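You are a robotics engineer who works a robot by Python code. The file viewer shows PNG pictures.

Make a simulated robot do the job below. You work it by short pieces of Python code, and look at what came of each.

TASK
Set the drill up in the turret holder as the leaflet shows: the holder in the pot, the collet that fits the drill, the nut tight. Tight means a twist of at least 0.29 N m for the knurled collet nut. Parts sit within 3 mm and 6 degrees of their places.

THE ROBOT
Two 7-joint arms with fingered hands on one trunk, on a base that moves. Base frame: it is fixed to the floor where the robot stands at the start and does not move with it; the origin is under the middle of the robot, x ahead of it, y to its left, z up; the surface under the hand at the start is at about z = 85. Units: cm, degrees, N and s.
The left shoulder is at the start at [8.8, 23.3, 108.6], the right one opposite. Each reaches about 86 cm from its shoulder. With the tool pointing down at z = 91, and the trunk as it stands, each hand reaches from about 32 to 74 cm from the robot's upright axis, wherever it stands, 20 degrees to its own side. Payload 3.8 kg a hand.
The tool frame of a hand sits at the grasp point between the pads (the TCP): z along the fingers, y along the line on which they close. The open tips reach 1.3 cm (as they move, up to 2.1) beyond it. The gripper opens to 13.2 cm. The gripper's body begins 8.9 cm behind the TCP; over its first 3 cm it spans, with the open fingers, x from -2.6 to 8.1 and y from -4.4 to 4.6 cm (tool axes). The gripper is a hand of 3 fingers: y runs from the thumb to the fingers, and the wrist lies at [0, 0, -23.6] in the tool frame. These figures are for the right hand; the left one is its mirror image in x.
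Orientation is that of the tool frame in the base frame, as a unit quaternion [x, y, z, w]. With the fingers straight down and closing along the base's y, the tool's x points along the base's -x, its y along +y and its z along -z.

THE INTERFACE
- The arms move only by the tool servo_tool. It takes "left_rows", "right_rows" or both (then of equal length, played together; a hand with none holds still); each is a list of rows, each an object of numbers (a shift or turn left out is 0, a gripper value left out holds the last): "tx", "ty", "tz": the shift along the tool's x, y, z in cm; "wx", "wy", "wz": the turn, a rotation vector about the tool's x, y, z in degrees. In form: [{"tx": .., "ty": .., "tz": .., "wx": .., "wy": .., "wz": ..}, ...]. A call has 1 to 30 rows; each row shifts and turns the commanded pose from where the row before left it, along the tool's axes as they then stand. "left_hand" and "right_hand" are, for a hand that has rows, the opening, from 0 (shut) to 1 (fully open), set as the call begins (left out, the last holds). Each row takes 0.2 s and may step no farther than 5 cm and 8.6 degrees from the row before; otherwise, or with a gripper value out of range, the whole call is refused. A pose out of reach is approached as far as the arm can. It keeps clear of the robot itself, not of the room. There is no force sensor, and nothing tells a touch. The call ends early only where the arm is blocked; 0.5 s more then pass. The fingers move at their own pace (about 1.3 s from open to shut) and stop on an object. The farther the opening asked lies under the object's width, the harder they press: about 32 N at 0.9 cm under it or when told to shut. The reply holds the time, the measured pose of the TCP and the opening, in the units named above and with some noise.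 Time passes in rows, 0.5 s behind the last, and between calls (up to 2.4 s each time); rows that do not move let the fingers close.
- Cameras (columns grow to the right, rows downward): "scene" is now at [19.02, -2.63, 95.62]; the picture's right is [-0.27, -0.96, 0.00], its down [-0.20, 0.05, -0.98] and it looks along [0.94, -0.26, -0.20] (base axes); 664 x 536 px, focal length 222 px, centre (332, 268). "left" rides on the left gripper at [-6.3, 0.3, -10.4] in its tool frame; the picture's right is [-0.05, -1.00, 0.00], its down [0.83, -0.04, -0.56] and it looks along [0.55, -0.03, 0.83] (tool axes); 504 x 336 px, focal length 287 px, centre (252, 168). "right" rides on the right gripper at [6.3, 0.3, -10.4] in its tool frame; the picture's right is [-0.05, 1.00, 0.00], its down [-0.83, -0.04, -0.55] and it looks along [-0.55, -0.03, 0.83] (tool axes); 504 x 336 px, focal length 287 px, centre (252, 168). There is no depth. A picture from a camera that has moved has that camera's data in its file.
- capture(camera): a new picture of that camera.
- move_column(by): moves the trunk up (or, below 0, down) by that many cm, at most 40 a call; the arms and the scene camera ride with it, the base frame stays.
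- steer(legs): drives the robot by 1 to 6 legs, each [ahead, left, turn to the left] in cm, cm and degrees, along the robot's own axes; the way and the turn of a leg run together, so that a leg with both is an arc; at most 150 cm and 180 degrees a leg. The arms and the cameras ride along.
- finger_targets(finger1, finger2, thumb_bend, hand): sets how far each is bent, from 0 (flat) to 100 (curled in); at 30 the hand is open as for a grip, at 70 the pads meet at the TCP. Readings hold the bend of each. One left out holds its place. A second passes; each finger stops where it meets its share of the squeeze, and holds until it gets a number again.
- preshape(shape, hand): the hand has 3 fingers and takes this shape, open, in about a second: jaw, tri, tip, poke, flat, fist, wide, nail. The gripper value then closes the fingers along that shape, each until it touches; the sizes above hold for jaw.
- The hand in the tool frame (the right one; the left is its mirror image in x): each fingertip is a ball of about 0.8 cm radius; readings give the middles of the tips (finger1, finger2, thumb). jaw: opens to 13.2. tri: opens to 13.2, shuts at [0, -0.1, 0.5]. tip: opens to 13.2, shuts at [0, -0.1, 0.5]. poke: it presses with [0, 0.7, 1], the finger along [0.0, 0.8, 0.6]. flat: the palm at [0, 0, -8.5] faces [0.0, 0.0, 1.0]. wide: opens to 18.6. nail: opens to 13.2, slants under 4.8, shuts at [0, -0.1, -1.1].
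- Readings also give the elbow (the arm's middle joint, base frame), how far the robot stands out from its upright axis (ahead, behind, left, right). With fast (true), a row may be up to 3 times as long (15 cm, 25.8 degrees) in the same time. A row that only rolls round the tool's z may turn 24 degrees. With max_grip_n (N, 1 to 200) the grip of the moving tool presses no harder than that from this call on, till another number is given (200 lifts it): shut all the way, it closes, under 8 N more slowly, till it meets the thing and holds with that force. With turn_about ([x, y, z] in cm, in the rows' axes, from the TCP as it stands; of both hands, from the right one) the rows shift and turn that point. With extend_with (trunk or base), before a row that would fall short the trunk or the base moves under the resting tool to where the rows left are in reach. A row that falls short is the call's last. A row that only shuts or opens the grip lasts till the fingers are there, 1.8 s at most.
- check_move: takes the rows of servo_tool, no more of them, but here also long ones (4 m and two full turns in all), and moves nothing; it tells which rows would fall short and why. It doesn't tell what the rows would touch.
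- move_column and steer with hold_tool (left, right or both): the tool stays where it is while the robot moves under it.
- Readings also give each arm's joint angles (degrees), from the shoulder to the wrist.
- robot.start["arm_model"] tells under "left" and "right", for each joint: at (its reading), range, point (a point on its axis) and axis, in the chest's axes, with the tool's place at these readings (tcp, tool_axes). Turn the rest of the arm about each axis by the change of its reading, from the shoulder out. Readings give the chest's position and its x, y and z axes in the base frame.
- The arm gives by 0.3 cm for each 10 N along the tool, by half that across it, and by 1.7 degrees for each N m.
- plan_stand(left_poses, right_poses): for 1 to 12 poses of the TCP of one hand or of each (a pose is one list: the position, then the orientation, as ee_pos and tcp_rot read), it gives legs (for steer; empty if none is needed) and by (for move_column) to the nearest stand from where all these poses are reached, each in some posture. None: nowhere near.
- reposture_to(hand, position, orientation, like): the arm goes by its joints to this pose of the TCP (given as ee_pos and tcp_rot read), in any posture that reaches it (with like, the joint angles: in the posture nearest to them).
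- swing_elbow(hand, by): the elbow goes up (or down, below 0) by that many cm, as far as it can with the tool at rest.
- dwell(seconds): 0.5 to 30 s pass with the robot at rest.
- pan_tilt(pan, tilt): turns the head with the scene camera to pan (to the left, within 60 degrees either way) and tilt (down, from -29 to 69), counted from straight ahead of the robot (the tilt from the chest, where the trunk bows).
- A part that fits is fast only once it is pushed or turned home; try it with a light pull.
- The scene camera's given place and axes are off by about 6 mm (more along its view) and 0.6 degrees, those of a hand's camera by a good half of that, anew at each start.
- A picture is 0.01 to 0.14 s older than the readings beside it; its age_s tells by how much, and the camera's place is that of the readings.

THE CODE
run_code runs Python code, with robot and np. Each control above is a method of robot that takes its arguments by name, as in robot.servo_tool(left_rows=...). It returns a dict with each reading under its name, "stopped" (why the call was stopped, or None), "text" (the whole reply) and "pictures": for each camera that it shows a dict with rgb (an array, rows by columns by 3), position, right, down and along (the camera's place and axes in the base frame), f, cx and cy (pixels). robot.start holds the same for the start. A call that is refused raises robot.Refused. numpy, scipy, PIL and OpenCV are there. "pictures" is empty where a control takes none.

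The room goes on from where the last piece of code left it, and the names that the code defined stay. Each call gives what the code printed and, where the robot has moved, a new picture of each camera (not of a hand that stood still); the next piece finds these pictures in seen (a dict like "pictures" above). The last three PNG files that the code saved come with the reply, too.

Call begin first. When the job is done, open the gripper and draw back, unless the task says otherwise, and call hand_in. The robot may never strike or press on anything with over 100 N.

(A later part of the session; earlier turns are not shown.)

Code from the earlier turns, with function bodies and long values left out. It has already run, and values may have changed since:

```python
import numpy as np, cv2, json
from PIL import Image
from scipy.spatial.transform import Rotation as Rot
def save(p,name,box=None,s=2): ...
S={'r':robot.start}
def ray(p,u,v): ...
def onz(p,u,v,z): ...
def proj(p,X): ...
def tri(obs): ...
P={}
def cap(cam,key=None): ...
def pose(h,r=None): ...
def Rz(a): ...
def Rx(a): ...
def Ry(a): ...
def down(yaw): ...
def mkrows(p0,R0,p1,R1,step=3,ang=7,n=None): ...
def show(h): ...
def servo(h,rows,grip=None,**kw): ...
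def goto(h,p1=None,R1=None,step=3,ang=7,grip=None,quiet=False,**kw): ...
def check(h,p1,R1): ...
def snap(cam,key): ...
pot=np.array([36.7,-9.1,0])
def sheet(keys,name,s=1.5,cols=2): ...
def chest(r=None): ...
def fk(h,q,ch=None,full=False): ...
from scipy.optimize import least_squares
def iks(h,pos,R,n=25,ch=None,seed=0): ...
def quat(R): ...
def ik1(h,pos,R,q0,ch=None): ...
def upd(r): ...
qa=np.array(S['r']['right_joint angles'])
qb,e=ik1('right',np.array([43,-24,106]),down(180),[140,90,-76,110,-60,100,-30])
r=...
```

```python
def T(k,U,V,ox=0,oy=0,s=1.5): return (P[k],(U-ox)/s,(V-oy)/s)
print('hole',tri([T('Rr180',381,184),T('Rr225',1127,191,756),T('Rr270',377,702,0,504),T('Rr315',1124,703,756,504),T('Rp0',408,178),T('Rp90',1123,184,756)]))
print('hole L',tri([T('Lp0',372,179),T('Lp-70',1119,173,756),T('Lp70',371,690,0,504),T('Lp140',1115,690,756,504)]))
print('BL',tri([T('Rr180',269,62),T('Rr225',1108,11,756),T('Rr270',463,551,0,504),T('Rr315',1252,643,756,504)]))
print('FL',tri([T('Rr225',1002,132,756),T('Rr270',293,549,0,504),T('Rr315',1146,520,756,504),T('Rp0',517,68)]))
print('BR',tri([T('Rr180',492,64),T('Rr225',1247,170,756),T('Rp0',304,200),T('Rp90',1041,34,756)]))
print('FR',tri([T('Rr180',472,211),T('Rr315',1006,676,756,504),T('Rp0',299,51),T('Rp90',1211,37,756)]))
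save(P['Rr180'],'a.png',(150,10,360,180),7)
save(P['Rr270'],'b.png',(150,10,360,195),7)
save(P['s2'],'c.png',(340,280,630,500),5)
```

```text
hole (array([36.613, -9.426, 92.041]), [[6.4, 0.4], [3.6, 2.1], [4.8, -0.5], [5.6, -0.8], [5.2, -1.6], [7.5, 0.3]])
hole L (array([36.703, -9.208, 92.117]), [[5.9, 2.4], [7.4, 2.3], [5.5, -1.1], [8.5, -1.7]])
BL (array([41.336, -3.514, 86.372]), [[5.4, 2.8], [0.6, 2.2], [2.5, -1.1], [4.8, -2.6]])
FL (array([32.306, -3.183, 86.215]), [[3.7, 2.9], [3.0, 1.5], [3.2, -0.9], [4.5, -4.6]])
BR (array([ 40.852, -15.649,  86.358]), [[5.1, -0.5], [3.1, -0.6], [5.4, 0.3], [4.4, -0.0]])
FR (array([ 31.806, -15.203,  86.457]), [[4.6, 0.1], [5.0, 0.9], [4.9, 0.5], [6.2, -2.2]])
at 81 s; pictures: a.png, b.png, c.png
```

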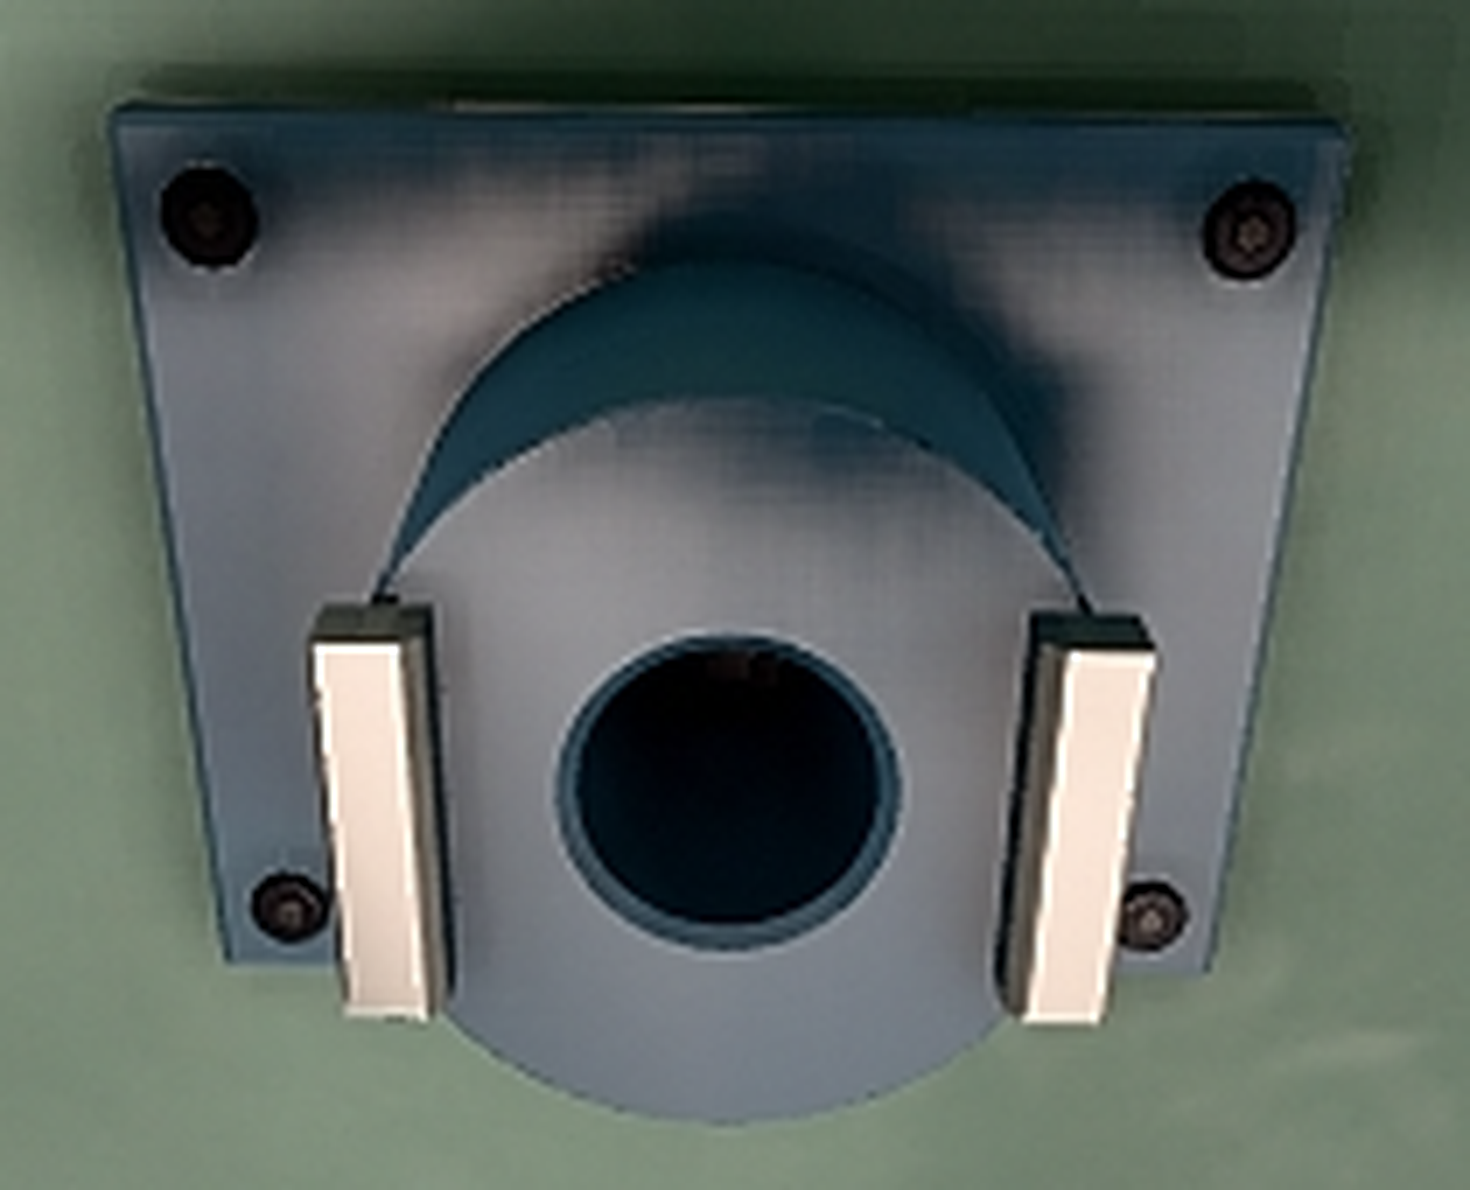

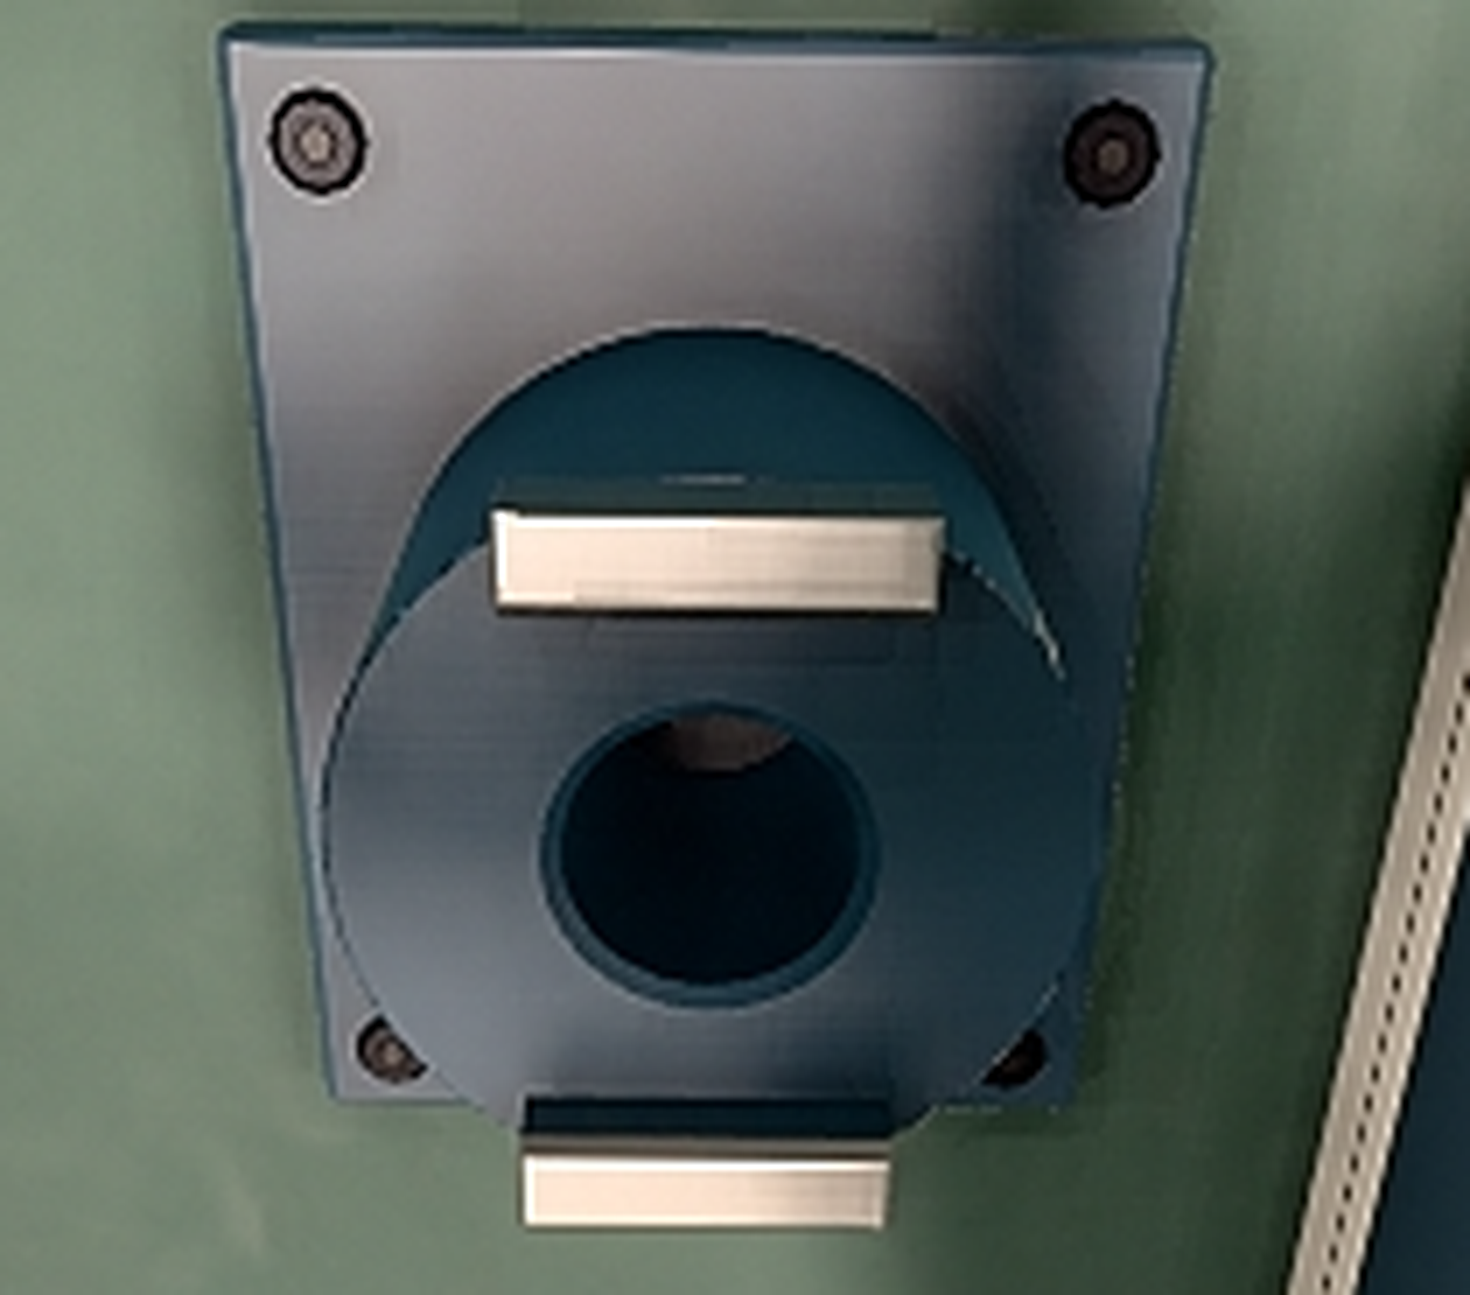

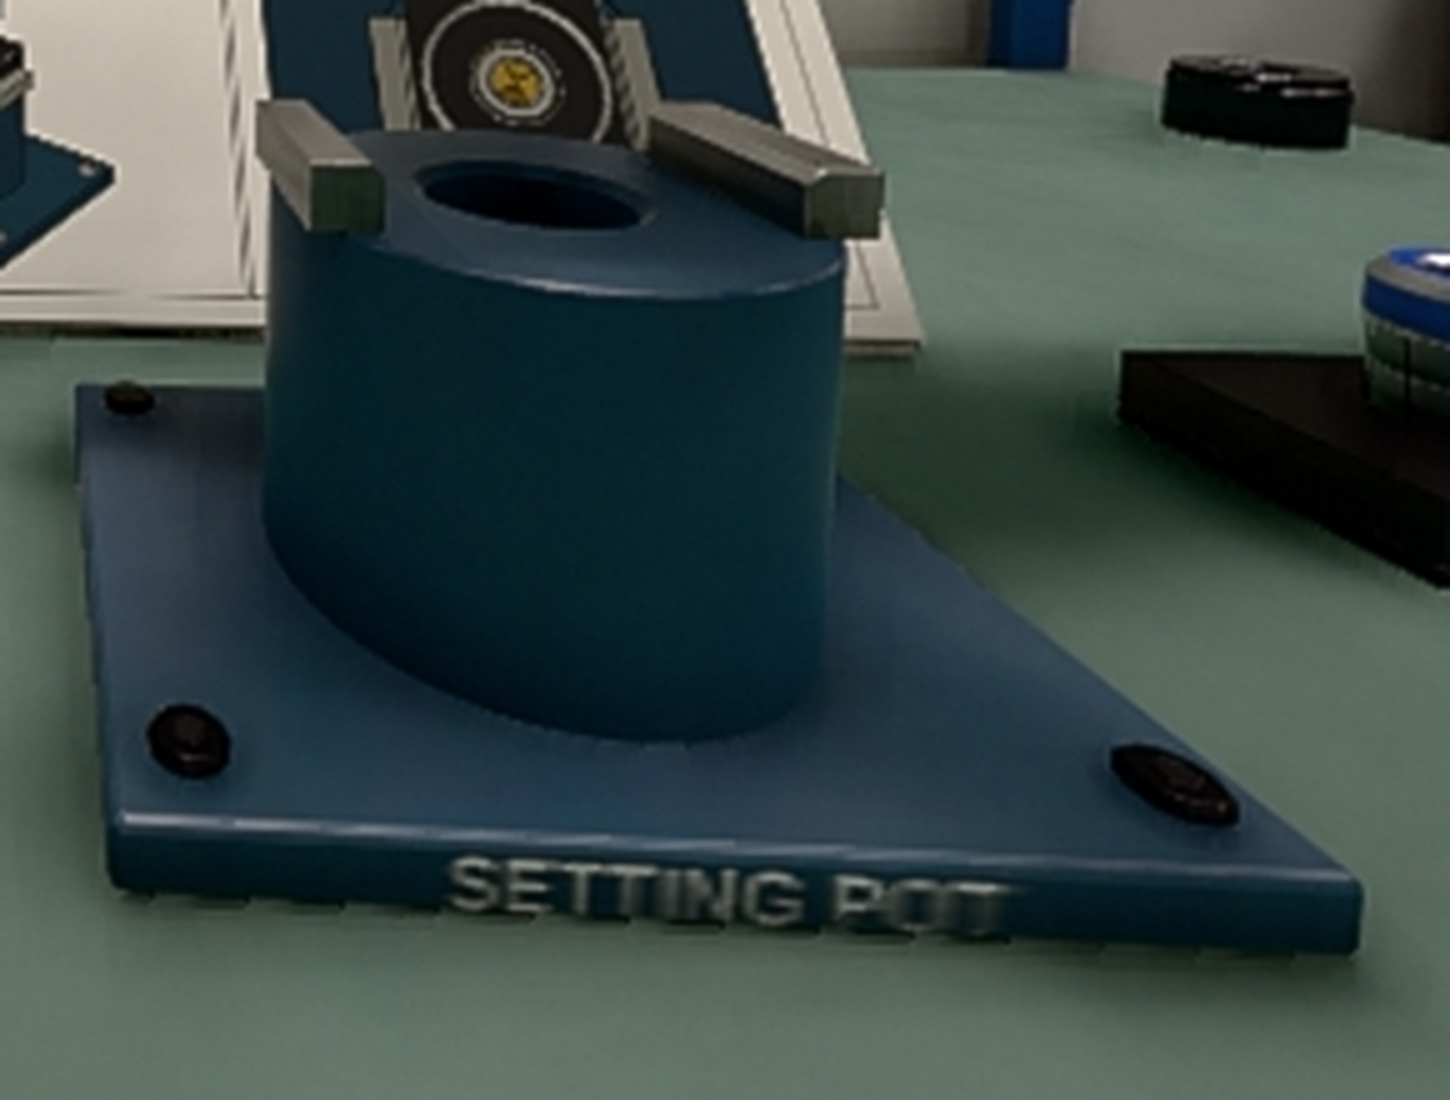

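```python
from scipy.ndimage import map_coordinates, gaussian_filter
MOUNT={'left':np.zeros(6),'right':np.zeros(6),'scene':np.zeros(6)}
def camof(p,m=None,d=None):
    m=MOUNT[p['cam']] if m is None else m
    d=p.get('d',np.zeros(6)) if d is None else d
    Rc=np.stack([p['right'],p['down'],p['along']],1).astype(float)
    u,_,vt=np.linalg.svd(Rc);Rc=u@vt
    pos=np.array(p['position'],float)+Rc@m[:3]+d[:3]
    R=Rot.from_rotvec(np.radians(d[3:])).as_matrix()@Rc@Rot.from_rotvec(np.radians(m[3:])).as_matrix()
    return dict(position=pos,right=R[:,0],down=R[:,1],along=R[:,2],f=p['f'],cx=p['cx'],cy=p['cy'])
C=lambda k: camof(P[k])
obs={'hole':[('Rr180',381,184,0,0),('Rr225',1127,191,756,0),('Rr270',377,702,0,504),('Rr315',1124,703,756,504),('Rp0',408,178,0,0),('Rp90',1123,184,756,0),('Lp0',372,179,0,0),('Lp-70',1119,173,756,0),('Lp70',371,690,0,504),('Lp140',1115,690,756,504)],
'BL':[('Rr180',269,62,0,0),('Rr225',1108,11,756,0),('Rr270',463,551,0,504),('Rr315',1252,643,756,504),('Lp0',277,54,0,0),('Lp-70',1021,184,756,0),('Lp70',425,529,0,504),('Lp140',1235,657,756,504)],
'FL':[('Rr225',1002,132,756,0),('Rr270',293,549,0,504),('Rr315',1146,520,756,504),('Rp0',517,68,0,0),('Lp0',279,195,0,0),('Lp70',270,570,0,504),('Lp140',1163,525,756,504)],
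'BR':[('Rr180',492,64,0,0),('Rr225',1247,170,756,0),('Rp0',304,200,0,0),('Rp90',1041,34,756,0),('Lp0',484,79,0,0),('Lp70',456,717,0,504)],
'FR':[('Rr180',472,211,0,0),('Rr315',1006,676,756,504),('Rp0',299,51,0,0),('Rp90',1211,37,756,0),('Lp-70',1234,78,756,0),('Lp140',999,644,756,504)]}
OB=[(n,k,(U-ox)/1.5,(V-oy)/1.5) for n in obs for k,U,V,ox,oy in obs[n]]
OB+=[('hole','scene0',349.5,269),('FL','scene0',281.5,371.5),('FR','scene0',437.5,350),('BL','scene0',282.5,317.5),
 ('hole','s2',340+535/5,280+194/5),('FL','s2',340+188/5,280+738/5),('FR','s2',340+1176/5,280+782/5),('BL','s2',340+128/5,280+397/5),
 ('hole','sR',142,258),('FL','sR',19,411),('FR','sR',257,324.5),('BR','sR',223,295.5),('BL','sR',58,335),
 ('FR','right0',401,59),('BR','right0',381,127.5)]
for k in ['sL','sR']: P[k]=dict(P[k]);P[k]['cam']='scene'
names=list(obs);keys=sorted({o[1] for o in OB});cams=['left','right','scene']
X0=np.array([[36.6,-9.3,92],[41.3,-3.5,86.2],[32.3,-3.2,86.2],[40.8,-15.6,86.2],[31.8,-15.2,86.2]])
def f(x):
    X=x[:15].reshape(5,3);M=x[15:33].reshape(3,6);D=x[33:].reshape(-1,6)
    cs={k:camof(P[k],M[cams.index(P[k]['cam'])],D[i]) for i,k in enumerate(keys)}
    res=[(proj(cs[k],X[names.index(n)])-[u,v])/0.6 for n,k,u,v in OB]
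    return np.r_[np.concatenate(res),(M/np.array([[.35]*3+[.4]*3]*2+[[.6]*3+[.6]*3])).ravel(),(D/np.array([.07]*3+[.1]*3)).ravel()]
s=least_squares(f,np.r_[X0.ravel(),np.zeros(18+6*len(keys))],loss='soft_l1')
print(s.x[:15].reshape(5,3));print(s.x[15:33].reshape(3,6));print(np.abs(s.fun[:2*len(OB)]).mean()*.6,np.abs(s.fun[:2*len(OB)]).max()*.6)
for i,c in enumerate(cams): MOUNT[c]=s.x[15+6*i:21+6*i]
for i,k in enumerate(keys): P[k]['d']=s.x[33+6*i:39+6*i]; print(k,P[k]['d'])
c=C('Rr180')
for n,U,V,z in [('rim',730,1122,91.8),('ch',557,795,91.8),('ch',902,795,91.8),('h',577,790,91.6),('h',882,790,91.6),('k',313,645,92.6),('k',398,645,92.6),('k',347,1015,92.6),('k',1070,650,92.6),('k',1155,652,92.6),('k',1100,1022,92.6),('kin',1000,985,91.8),('kin',455,985,91.8),('pl',112,112,86),('pl',1345,130,86),('pl',225,962,86),('pl',1210,972,86)]:
    print(n,onz(c,150+U/7,10+V/7,z))
```

```text
[[ 36.748  -9.393  92.115]
 [ 41.501  -3.802  86.365]
 [ 32.74   -3.245  86.362]
 [ 40.732 -15.564  86.29 ]
 [ 31.981 -14.986  86.375]]
[[ 0.522  0.038  0.007 -0.034  0.081  0.095]
 [ 0.407  0.084  0.767  0.549  0.083  0.125]
 [ 0.425 -0.589  0.169 -0.266 -0.124  0.39 ]]
0.2621838102715199 2.291523538140808
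Lp-70 [-0.025 -0.014 -0.017 -0.011  0.038 -0.   ]
Lp0 [-0.045 -0.04   0.015 -0.019  0.035  0.005]
Lp140 [-0.056  0.007  0.004  0.005  0.048  0.013]
Lp70 [-0.03   0.004 -0.001  0.005  0.024 -0.019]
Rp0 [ 0.011  0.023 -0.006  0.018  0.     0.026]
Rp90 [ 0.039 -0.067  0.043 -0.06  -0.047  0.008]
Rr180 [ 0.048 -0.008 -0.032 -0.015 -0.05  -0.032]
Rr225 [-0.074  0.052  0.     0.054  0.03  -0.005]
Rr270 [ 0.029 -0.008 -0.027 -0.008 -0.019  0.003]
Rr315 [ 0.077  0.    -0.005 -0.003 -0.036  0.008]
right0 [ 0.042  0.017  0.021  0.035 -0.066 -0.011]
s2 [ 0.017  0.018 -0.008 -0.    -0.005  0.014]
sR [-0.066 -0.015  0.001  0.025  0.017 -0.02 ]
scene0 [ 0.017  0.019  0.016 -0.003 -0.018  0.007]
rim [32.482 -9.212 91.8  ]
ch [36.638 -7.626 91.8  ]
ch [ 36.444 -11.189  91.8  ]
h [36.594 -7.818 91.6  ]
h [ 36.421 -10.997  91.6  ]
k [38.662 -5.549 92.6  ]
k [38.618 -6.355 92.6  ]
k [34.597 -5.246 92.6  ]
k [ 38.223 -12.726  92.6  ]
k [ 38.159 -13.534  92.6  ]
k [ 34.075 -13.222  92.6  ]
kin [ 34.123 -12.256  91.8  ]
kin [34.448 -6.292 91.8  ]
pl [42.582 -2.823 86.   ]
pl [ 41.653 -16.648  86.   ]
pl [31.732 -2.058 86.   ]
pl [ 30.809 -16.012  86.   ]
at 81 s; pictures: none, as the robot has not moved
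```

```python
def circ(c,r,n=48,R=None):
    a=np.linspace(0,2*np.pi,n,endpoint=False)
    p=np.stack([np.cos(a),np.sin(a),0*a],1)*r; t=np.stack([-np.sin(a),np.cos(a),0*a],1)
    if R is not None: p=p@R.T;t=t@R.T
    return p+np.asarray(c),t
def seg(a,b,n=10,m=0.1):
    a=np.asarray(a,float);b=np.asarray(b,float);s=np.linspace(m,1-m,n)[:,None]
    return a+(b-a)*s,np.tile((b-a)/np.linalg.norm(b-a),(n,1))
def sil(a,b,r,cam,n=10,r2=None,m=0.1):
    a=np.asarray(a,float);b=np.asarray(b,float);ax=(b-a)/np.linalg.norm(b-a);r2=r if r2 is None else r2
    v=cam-a;h=v@ax;v=v-ax*h;D=np.linalg.norm(v);e1=v/D;e2=np.cross(ax,e1)
    cs=np.clip((r+(r2-r)*h/np.linalg.norm(b-a))/D,-1,1);sn=np.sqrt(1-cs*cs)
    o=[seg(a+r*(cs*e1+sg*sn*e2),b+r2*(cs*e1+sg*sn*e2),n,m) for sg in(1,-1)]
    return np.vstack([o[0][0],o[1][0]]),np.vstack([o[0][1],o[1][1]])
def s_cyl(o,R,r,z0,z1,ri=-1,e=0.04):
    def f(X):
        L=(X-o)@R;rr=np.hypot(L[...,0],L[...,1]);return (rr<r-e)&(rr>ri+e)&(L[...,2]>z0+e)&(L[...,2]<z1-e)
    return f
def s_box(o,R,lo,hi,e=0.04):
    def f(X):
        L=(X-o)@R;return np.all((L>np.array(lo)+e)&(L<np.array(hi)-e),-1)
    return f
def visible(X,cam,solids):
    d=cam-X;d/=np.linalg.norm(d,axis=1,keepdims=True)
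    Q=X[:,None]+d[:,None]*np.arange(0.1,13,0.1)[None,:,None]
    v=np.ones(len(X),bool)
    for s_ in solids: v&=~s_(Q).any(1)
    return v
def pmask(p):
    return p.get('mask')
def edges(p,uv,nr,w,thr=5):
    if 'img' not in p: p['img']=gaussian_filter(np.asarray(p['rgb']).astype(float),(0.6,0.6,0))
    s_=np.arange(-w-0.5,w+0.51,0.25)
    Q=uv[:,None]+nr[:,None]*s_[None,:,None]-0.5
    tg=np.stack([-nr[:,1],nr[:,0]],1)[:,None]
    I=sum(np.stack([map_coordinates(p['img'][...,c],[(Q+o*tg)[...,1],(Q+o*tg)[...,0]],order=1,mode='nearest') for c in range(3)],-1) for o in(-1,0,1))/3
    G=np.linalg.norm(I[:,4:]-I[:,:-4],axis=-1);ss=s_[2:-2]
    pk=np.zeros_like(G,bool);pk[:,1:-1]=(G[:,1:-1]>=G[:,:-2])&(G[:,1:-1]>=G[:,2:])
    sc=np.where(pk,G*np.exp(-0.5*(ss/(0.8*w))**2),0);j=sc.argmax(1);ii=np.arange(len(uv))
    ok=pk[ii,j]&(G[ii,j]>thr)
    W=np.clip(G-0.7*G[ii,j][:,None],0,None)*(np.abs(ss[None]-ss[j][:,None])<=1.0)
    off=(W*ss).sum(1)/np.maximum(W.sum(1),1e-9)
    H,Wd=p['img'].shape[:2]
    ok&=(uv[:,0]>3)&(uv[:,0]<Wd-3)&(uv[:,1]>3)&(uv[:,1]<H-3)
    if p.get('mask') is not None:
        ok&=~p['mask'][np.clip(uv[:,1].astype(int),0,H-1),np.clip(uv[:,0].astype(int),0,Wd-1)]
    return uv+nr*off[:,None],ok,G[ii,j]
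def stack(pr): return np.vstack([a[0] for a in pr]),np.vstack([a[1] for a in pr])
def fit(model,par,free,keys,ws=(4,2.5,1.5),mount=(),camfree=True,sig=(0.08,0.12),prior={},commit=True,verbose=True):
    par=dict(par);keys=list(keys)
    x=np.r_[[par[k] for k in free],np.concatenate([MOUNT[c] for c in mount]) if mount else [],np.concatenate([P[k].get('d',np.zeros(6)) for k in keys]) if camfree else []]
    nf=len(free);nm=6*len(mount);x00=x.copy()
    def un(x):
        q=dict(par);q.update(zip(free,x[:nf]))
        M={c:x[nf+6*i:nf+6*i+6] for i,c in enumerate(mount)}
        return q,M,(x[nf+nm:].reshape(-1,6) if camfree else [None]*len(keys))
    def resk(q,M,d,k,dat):
        c=camof(P[k],M.get(P[k]['cam']),d);X,_=stack(model(q,c['position'],k)[0])
        idx,e,nr=dat
        return ((proj(c,X[idx])-e)*nr).sum(1)/0.8
    for w in ws:
        q,M,D=un(x);data={}
        for i,k in enumerate(keys):
            c=camof(P[k],M.get(P[k]['cam']),D[i]);pr,so=model(q,c['position'],k);X,Tn=stack(pr)
            uv=proj(c,X);t2=proj(c,X+Tn*0.01)-uv;t2/=np.linalg.norm(t2,axis=1,keepdims=True)+1e-12;nr=np.stack([-t2[:,1],t2[:,0]],1)
            e,ok,g=edges(P[k],uv,nr,w);ok&=visible(X,c['position'],so)&((X-c['position'])@c['along']>1)
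            data[k]=(np.where(ok)[0],e[ok],nr[ok]);P[k]['last']=e[ok]
        sp=np.r_[[prior.get(k,(0,1.0))[1] if k in prior else (10. if k.startswith('a_') else 1.5) for k in free],np.concatenate([[.4]*3+[.4]*3 if c!='scene' else [.6]*6 for c in mount]) if mount else [],([sig[0]]*3+[sig[1]]*3)*len(keys) if camfree else []]
        mu=np.zeros(len(x));mu[:nf]=[prior[k][0] if k in prior else x00[i] for i,k in enumerate(free)]
        for it in range(4):
            q,M,D=un(x);H=np.diag(1/sp**2);g=(x-mu)/sp**2;allr=[]
            for i,k in enumerate(keys):
                if len(data[k][0])==0: continue
                r0=resk(q,M,D[i],k,data[k]);cols=list(range(nf))
                if P[k]['cam'] in mount: j=nf+6*mount.index(P[k]['cam']);cols+=list(range(j,j+6))
                if camfree: cols+=list(range(nf+nm+6*i,nf+nm+6*i+6))
                J=np.zeros((len(r0),len(cols)))
                for a,j in enumerate(cols):
                    x2=x.copy();x2[j]+=1e-4;q2,M2,D2=un(x2);J[:,a]=(resk(q2,M2,D2[i],k,data[k])-r0)/1e-4
                W=1/(1+(r0*0.8/(0.25*w))**2)
                H[np.ix_(cols,cols)]+=J.T@(J*W[:,None]);g[cols]+=J.T@(W*r0);allr.append(r0*0.8)
            x=x-np.linalg.solve(H,g)
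    q,M,D=un(x);sd=np.sqrt(np.diag(np.linalg.inv(H)))
    if commit:
        for c in M: MOUNT[c]=M[c].copy()
        if camfree:
            for i,k in enumerate(keys): P[k]['d']=D[i].copy()
    if verbose:
        print(' '.join('%s=%.3f(%.3f)'%(k,q[k],sd[i]) for i,k in enumerate(free)))
        print('med res',[(len(a),round(float(np.median(np.abs(a))),2)) for a in allr])
        for i,c in enumerate(mount): print(c,M[c],sd[nf+6*i:nf+6*i+6])
    return q
def over(model,q,k,pad=12,size=700,box=None):
    c=C(k);pr,so=model(q,c['position'],k);X,_=stack(pr);v=visible(X,c['position'],so);uv=proj(c,X)[v]
    H,W=P[k]['rgb'].shape[:2]
    if box is None:
        lo=np.maximum(uv.min(0)-pad,0).astype(int);hi=np.minimum(uv.max(0)+pad,[W,H]).astype(int)
    else: lo=np.array(box[:2]);hi=np.array(box[2:])
    s_=size/max(hi-lo);im=np.asarray(P[k]['rgb']).astype(np.uint8)[lo[1]:hi[1],lo[0]:hi[0]]
    im=(255*(im/255.)**0.7).astype(np.uint8)
    im=cv2.resize(im,None,fx=s_,fy=s_,interpolation=cv2.INTER_CUBIC)
    for u in (uv-lo)*s_-0.5: cv2.circle(im,(int(u[0]*16),int(u[1]*16)),22,(255,0,0),-1,cv2.LINE_AA,4)
    out=np.zeros((size+2,size+2,3),np.uint8);out[:im.shape[0],:im.shape[1]]=im[:size+2,:size+2]
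    cv2.putText(out,k,(5,20),0,0.7,(255,255,0),2);return out
def overs(model,q,keys,name='a.png',cols=3,size=500,**kw):
    ims=[over(model,q,k,size=size,**kw) for k in keys]
    cols=min(cols,len(ims))
    while len(ims)%cols: ims.append(ims[0]*0)
    Image.fromarray(np.vstack([np.hstack(ims[i:i+cols]) for i in range(0,len(ims),cols)])).save(name)
def m_pot(q,cam,k=None):
    o=np.array([q['x'],q['y'],q['z']]);R=Rz(q['a_yaw']);W=lambda *v:o+R@np.array(v,float)
    pr=[circ(o,q['R'],60),circ(o,q['rc'],36),circ(W(0,0,-q['hp']),q['R'],48),sil(o,W(0,0,-q['hp']),q['R'],cam,10)]
    if cam[2]-o[2]>12: pr.append(circ(W(0,0,-q['c']),q['rh'],36))
    so=[s_cyl(o,R,q['R'],-q['hp'],0,q['rc']),s_cyl(o,R,q['R'],-q['hp'],-q['c'],q['rh'])]
    for a in(1,-1):
        for b in(1,-1): pr.append(circ(W(a*q['sa'],b*q['sb'],-q['hp']+q['sz']),q['sr'],16))
        pr.append(seg(W(a*q['pa'],-q['pb'],-q['hp']-0.05),W(a*q['pa'],q['pb'],-q['hp']-0.05),16,0.04))
        pr.append(seg(W(-q['pa'],a*q['pb'],-q['hp']-0.05),W(q['pa'],a*q['pb'],-q['hp']-0.05),16,0.04))
        pr.append(seg(W(-q['kl'],a*q['ko'],q['kh']),W(q['kl'],a*q['ko'],q['kh']),8))
        pr.append(seg(W(-q['kl'],a*q['kt'],q['kh']),W(q['kl'],a*q['kt'],q['kh']),8))
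        pr.append(seg(W(-q['kl'],a*q['ki'],0),W(q['kl'],a*q['ki'],0),8))
        for b in(1,-1): pr.append(seg(W(b*q['kl'],a*q['kt'],q['kh']),W(b*q['kl'],a*q['ko'],q['kh']),3,0.25))
        so.append(s_box(o,R,[-q['kl'],min(a*q['ki'],a*q['ko']),0],[q['kl'],max(a*q['ki'],a*q['ko']),q['kh']-0.1]))
    return pr,so
POT=dict(x=36.75,y=-9.39,z=92.1,a_yaw=-3.8,R=4.0,rc=1.75,rh=1.55,c=0.2,hp=5.95,sa=4.4,sb=5.9,sz=0.1,sr=0.55,pa=5.4,pb=6.9,kl=2.0,ko=3.9,kt=3.1,ki=2.92,kh=0.8)
calk=['Rr180','Rr225','Rr270','Rr315','Rp0','Rp90','Rp180','Rp270','Rq180','R6','Lp0','Lp-70','Lp70','Lp140','left0','s2','sR','scene0']
import time;t0=time.time()
POT=fit(m_pot,POT,list(POT),calk,ws=(3,2,1.5),mount=('left','right','scene'));print(time.time()-t0)
overs(m_pot,POT,['Rr180','Rr270','Rp90','Lp0','Lp140','s2'])
```

```text
x=36.722(0.024) y=-9.420(0.024) z=92.178(0.247) a_yaw=-3.619(0.170) R=3.984(0.014) rc=1.739(0.007) rh=1.542(0.006) c=0.207(0.010) hp=5.924(0.023) sa=4.400(0.016) sb=5.897(0.021) sz=0.094(0.010) sr=0.532(0.003) pa=5.453(0.020) pb=6.855(0.025) kl=1.971(0.009) ko=3.879(0.015) kt=3.064(0.012) ki=2.867(0.012) kh=0.958(0.008)
med res [(318, 0.16), (289, 0.15), (313, 0.16), (287, 0.19), (309, 0.19), (316, 0.16), (312, 0.17), (283, 0.16), (294, 0.2), (285, 0.22), (303, 0.19), (265, 0.21), (302, 0.19), (275, 0.26), (295, 0.19), (256, 0.31), (270, 0.3), (267, 0.3)]
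left [ 0.39  -0.101 -0.079 -0.311  0.275  0.131] [0.054 0.142 0.205 0.084 0.119 0.152]
right [ 0.319 -0.107  0.662  0.188  0.204 -0.039] [0.041 0.137 0.204 0.06  0.105 0.146]
scene [ 0.355 -0.64   0.137 -0.361  0.161  0.158] [0.074 0.245 0.088 0.101 0.182 0.091]
4.620123386383057
at 81 s; pictures: a.png
```

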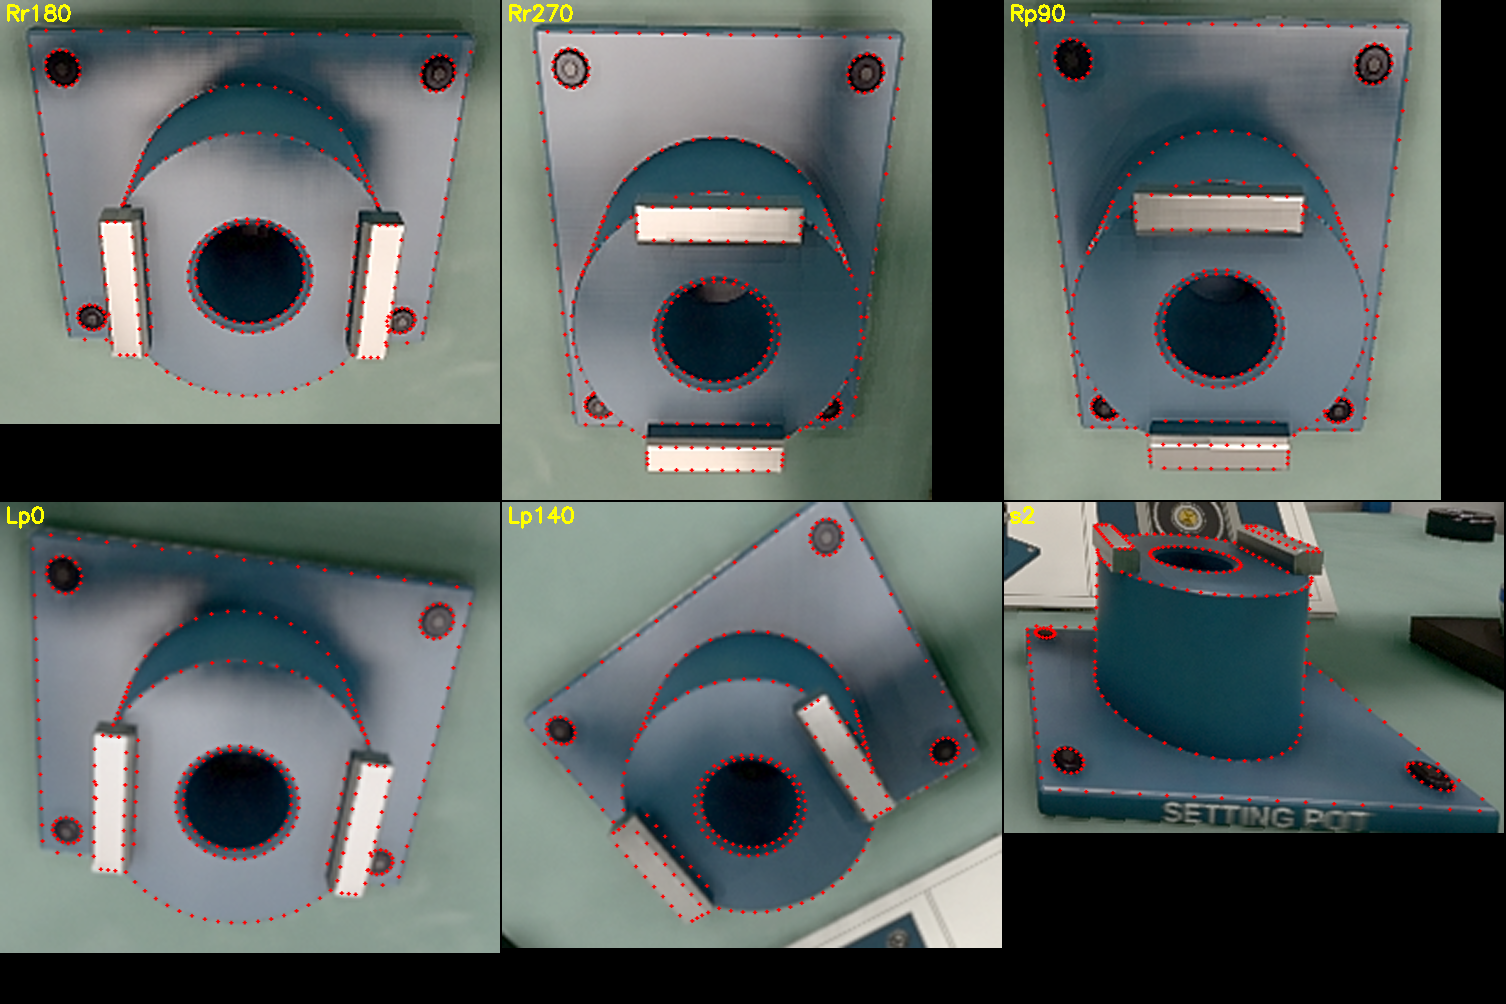

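```python
goto('left',[36,-3,108],down(90))
hol=np.array([34.6,12.6,0])
for y in [90,0,-90]:
    r=goto('left',hol+Rz(y)@np.array([3.,0,0])+[0,0,106 if y==90 else 104],down(y))
    robot.dwell(seconds=0.5); snap('left','Lh%d'%y)
upd(robot.pan_tilt(pan=35,tilt=10)); snap('scene','sh')
sheet(['Lh90','Lh0','Lh-90','L2'],'a.png'); save(P['sh'],'b.png',(230,150,500,430),4)
```

```text
left t 82.7 pos [ 35.87  -2.91 108.03] yaw 89.8 tilt 0.2 z [-0.003, 0.003, -1.0] gap 13.2 q [149.9, 43.7, -78.1, 100.9, -53.1, 92.9, 91.2] elb [34.23, 26.52, 128.27]
left t 84.5 pos [ 34.46  15.45 105.99] yaw 89.8 tilt 0.0 z [0.0, 0.0, -1.0] gap 13.2 q [142.3, 77.4, -74.6, 124.7, -52.3, 96.7, 81.6] elb [28.13, 44.12, 124.48]
left t 87.9 pos [ 37.83  12.68 104.17] yaw -0.1 tilt 0.3 z [-0.004, -0.002, -1.0] gap 13.2 q [129.7, 68.5, -64.3, 119.6, -60.0, 100.7, -5.0] elb [32.6, 41.09, 120.79]
left t 91.3 pos [ 34.54   9.49 103.98] yaw -89.8 tilt 0.2 z [0.003, 0.0, -1.0] gap 13.2 q [129.5, 62.1, -58.6, 122.9, -58.6, 101.8, -83.8] elb [35.14, 38.32, 119.87]
at 93 s; pictures: scene, left, a.png, b.png
```

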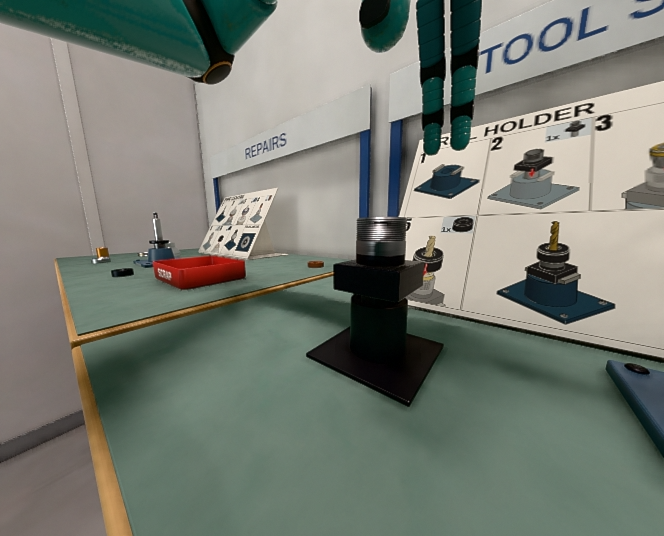

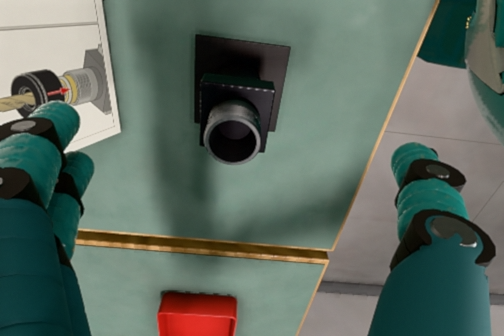

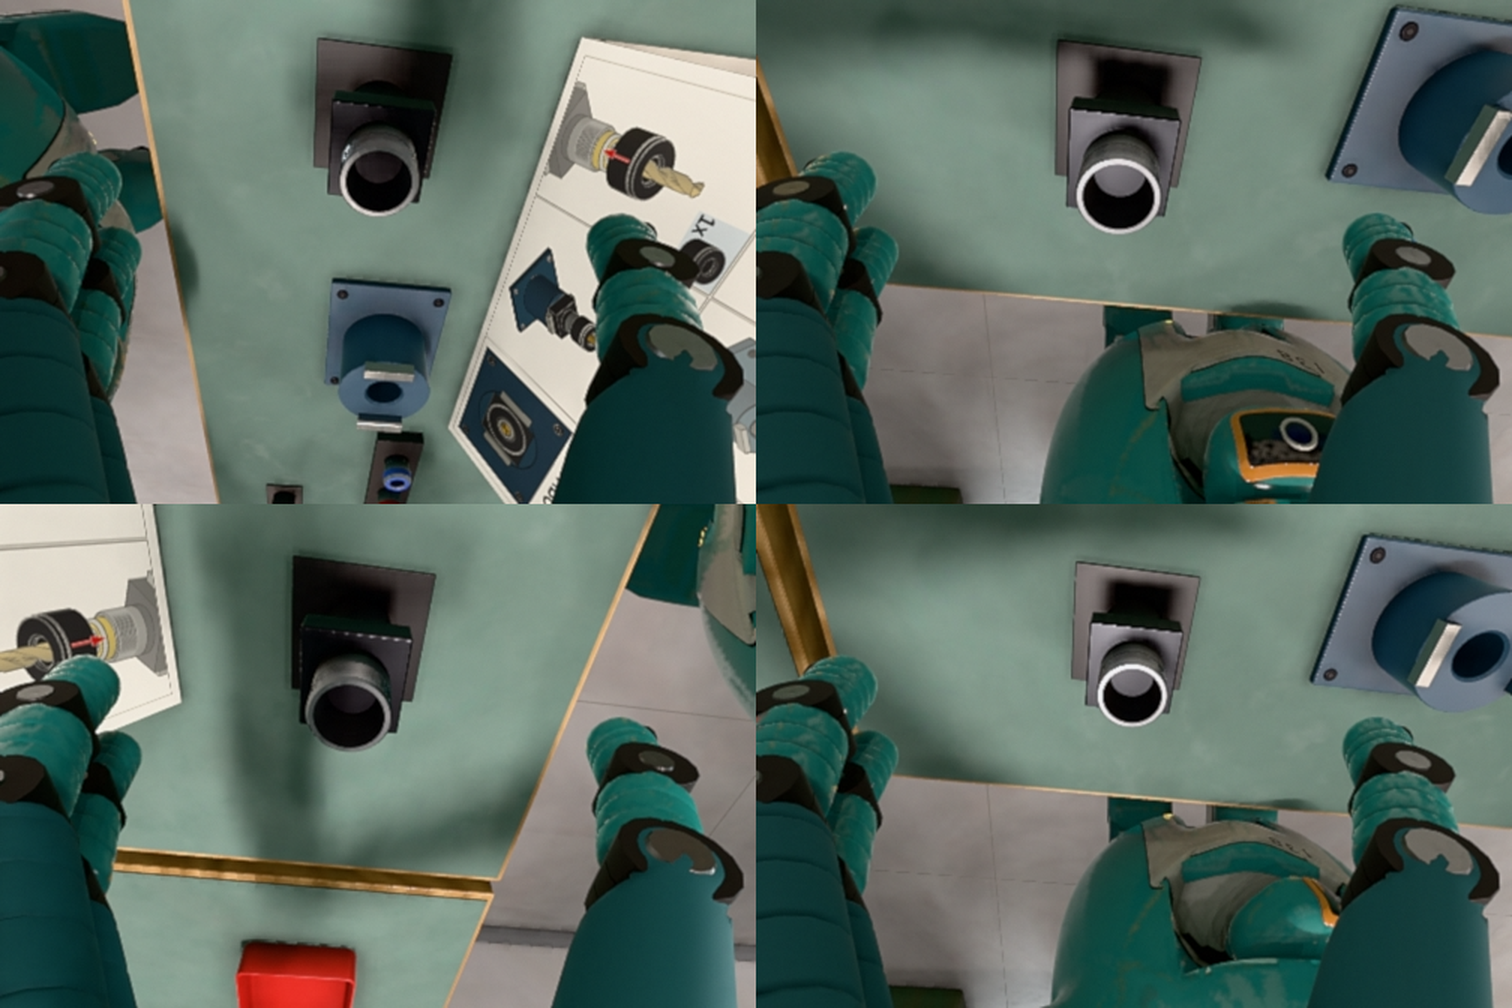

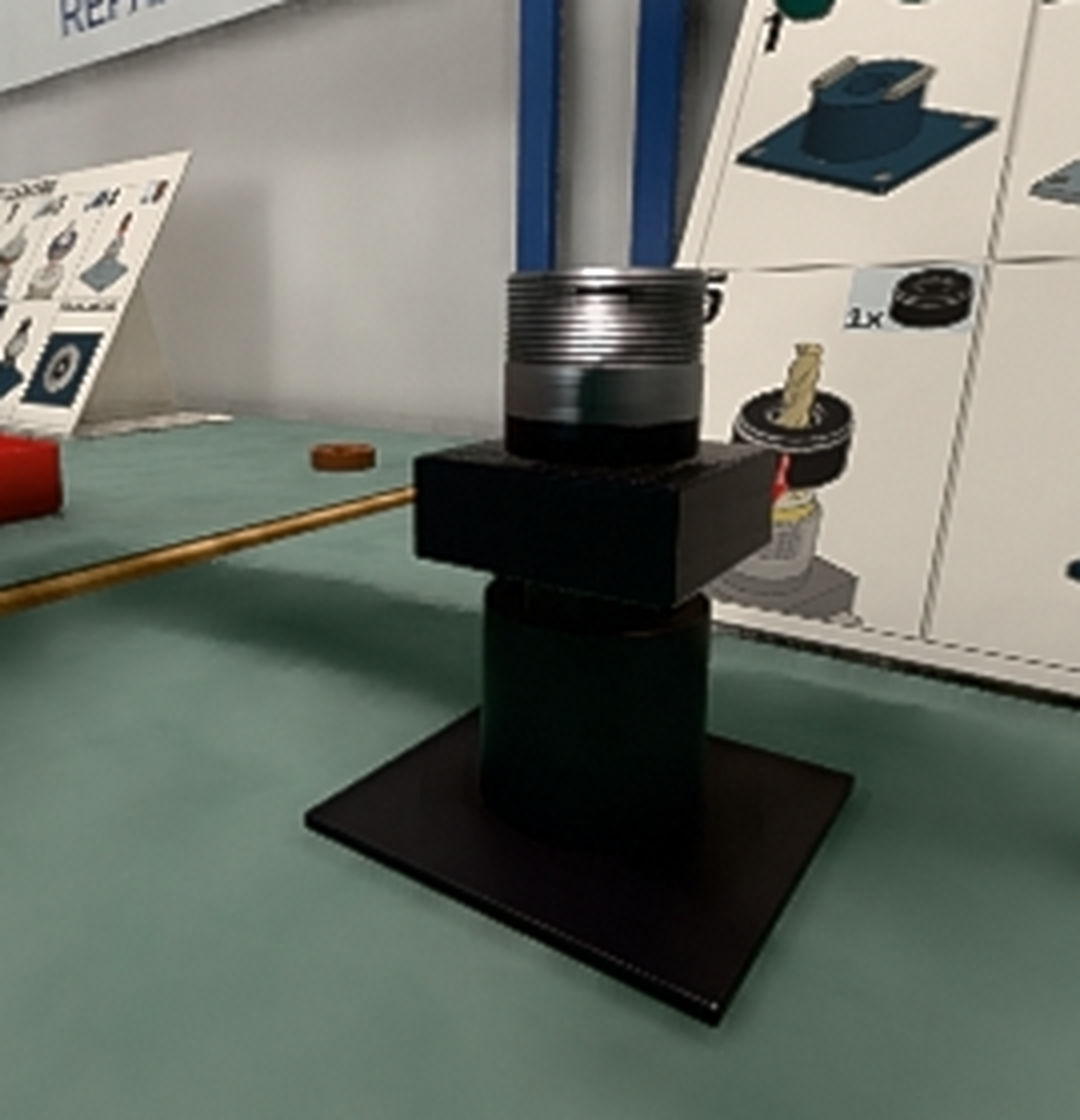

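```python
def T(k,U,V,ox=0,oy=0,s=1.5): return (C(k),(U-ox)/s,(V-oy)/s)
def Z(k,U,V,box,s): return (C(k),box[0]+U/s,box[1]+V/s)
print('top',tri([T('Lh90',379,179),T('Lh0',1118,196,756),T('Lh-90',347,712,0,504),T('L2',1132,694,756,504),Z('sh',608,272,(230,150),4)]))
b=(230,150)
print('flange FR top',tri([Z('sh',680,483,b,4),T('Lh0',1166,217,756),T('Lh-90',411,641,0,504)]))
print('flange BR top',tri([Z('sh',772,446,b,4),T('Lh0',1180,121,756),T('Lh-90',301,630,0,504)]))
print('flange FL top',tri([Z('sh',416,460,b,4),T('Lh0',1066,205,756),T('Lh90',333,102)]))
print('stand FR',tri([Z('sh',716,1008,b,4),T('Lh-90',436,574,0,504)]),tri([Z('sh',853,775,b,4),T('Lh-90',293,556,0,504),T('Lh0',1201,57,756)]))
def Rq(q): return Rx(q.get('a_tx',0))@Ry(q.get('a_ty',0))@Rz(q.get('a_yaw',0))
def m_hol(q,cam,k=None):
    o=np.array([q['x'],q['y'],q['z']]);R=Rq(q);W=lambda *v:o+R@np.array(v,float)   # o = top centre
    z1=-q['h1'];z2=z1-q['h2'];z3=z2-q['h3'];a,b=q['fa'],q['fb']
    pr=[circ(o,q['ro'],40,R),circ(o,q['ri'],40,R),sil(o,W(0,0,z1),q['rn'],cam,10)]
    cs=[(a,b),(-a,b),(-a,-b),(a,-b)]
    for i in range(4):
        for z in(z1,z2): pr.append(seg(W(*cs[i],z),W(*cs[(i+1)%4],z),12,0.06))
        pr.append(seg(W(*cs[i],z1),W(*cs[i],z2),5,0.2))
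    so=[s_cyl(o,R,q['rn'],z1,0,q['ri']),s_box(o,R,[-a,-b,z2],[a,b,z1]),s_cyl(o,R,q['rs'],z3,z2)]
    if q.get('shank'): pr+=[sil(W(0,0,z2),W(0,0,z3),q['rs'],cam,12),circ(W(0,0,z3),q['rs']-q.get('ch',0.1),30,R)]
    return pr,so
```

```text
top (array([35.245, 12.725, 96.721]), [[2.6, 2.4], [1.2, 0.4], [1.1, 2.1], [0.2, 0.7], [-1.8, 2.2]])
flange FR top (array([32.405, 10.115, 93.364]), [[-1.4, -0.6], [0.1, -0.1], [-0.1, -1.2]])
flange BR top (array([37.81 ,  9.903, 93.313]), [[-1.3, -0.5], [0.4, -0.4], [0.2, -1.2]])
flange FL top (array([32.644, 15.599, 93.142]), [[-1.4, 0.2], [1.4, 1.3], [2.1, -0.3]])
stand FR (array([30.489,  8.461, 85.591]), [[-0.6, -0.3], [0.0, -0.4]]) (array([39.405,  7.975, 85.515]), [[-1.6, -0.1], [-0.4, -0.4], [1.1, 0.2]])
at 93 s; pictures: none, as the robot has not moved
```

```python
HOL=dict(x=35.25,y=12.72,z=96.7,a_yaw=-2.7,a_tx=0,a_ty=0,ro=1.9,ri=1.58,rn=1.9,h1=3.4,h2=2.0,h3=5.5,fa=2.72,fb=2.72,rs=1.5)
hk=['Lh90','Lh0','Lh-90','L2','sh','s2','sL']
HOL=fit(m_hol,HOL,['x','y','z','a_yaw','a_tx','a_ty','ro','ri','rn','h1','h2','fa','fb'],hk,ws=(4,2.5,1.5))
overs(m_hol,HOL,hk[:6])
for k in hk: print(k,P[k]['d'])
```

```text
x=35.203(0.038) y=12.710(0.036) z=96.866(0.042) a_yaw=-3.229(0.181) a_tx=-0.251(0.112) a_ty=0.027(0.124) ro=1.893(0.007) ri=1.626(0.006) rn=1.963(0.008) h1=3.578(0.014) h2=2.141(0.015) fa=2.732(0.010) fb=2.754(0.009)
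med res [(158, 0.34), (156, 0.17), (153, 0.21), (159, 0.19), (128, 0.4), (158, 0.25), (118, 0.37)]
Lh90 [ 0.118 -0.054 -0.042 -0.078 -0.098  0.037]
Lh0 [ 0.004 -0.046  0.041 -0.057  0.007  0.023]
Lh-90 [-0.007 -0.009 -0.083 -0.022  0.007  0.015]
L2 [ 0.008 -0.012  0.032 -0.017  0.002  0.017]
sh [-0.109  0.028  0.054  0.019 -0.002  0.038]
s2 [ 0.002  0.02   0.014  0.042 -0.047  0.004]
sL [-0.015  0.073 -0.017  0.023  0.029  0.046]
at 93 s; pictures: a.png
```

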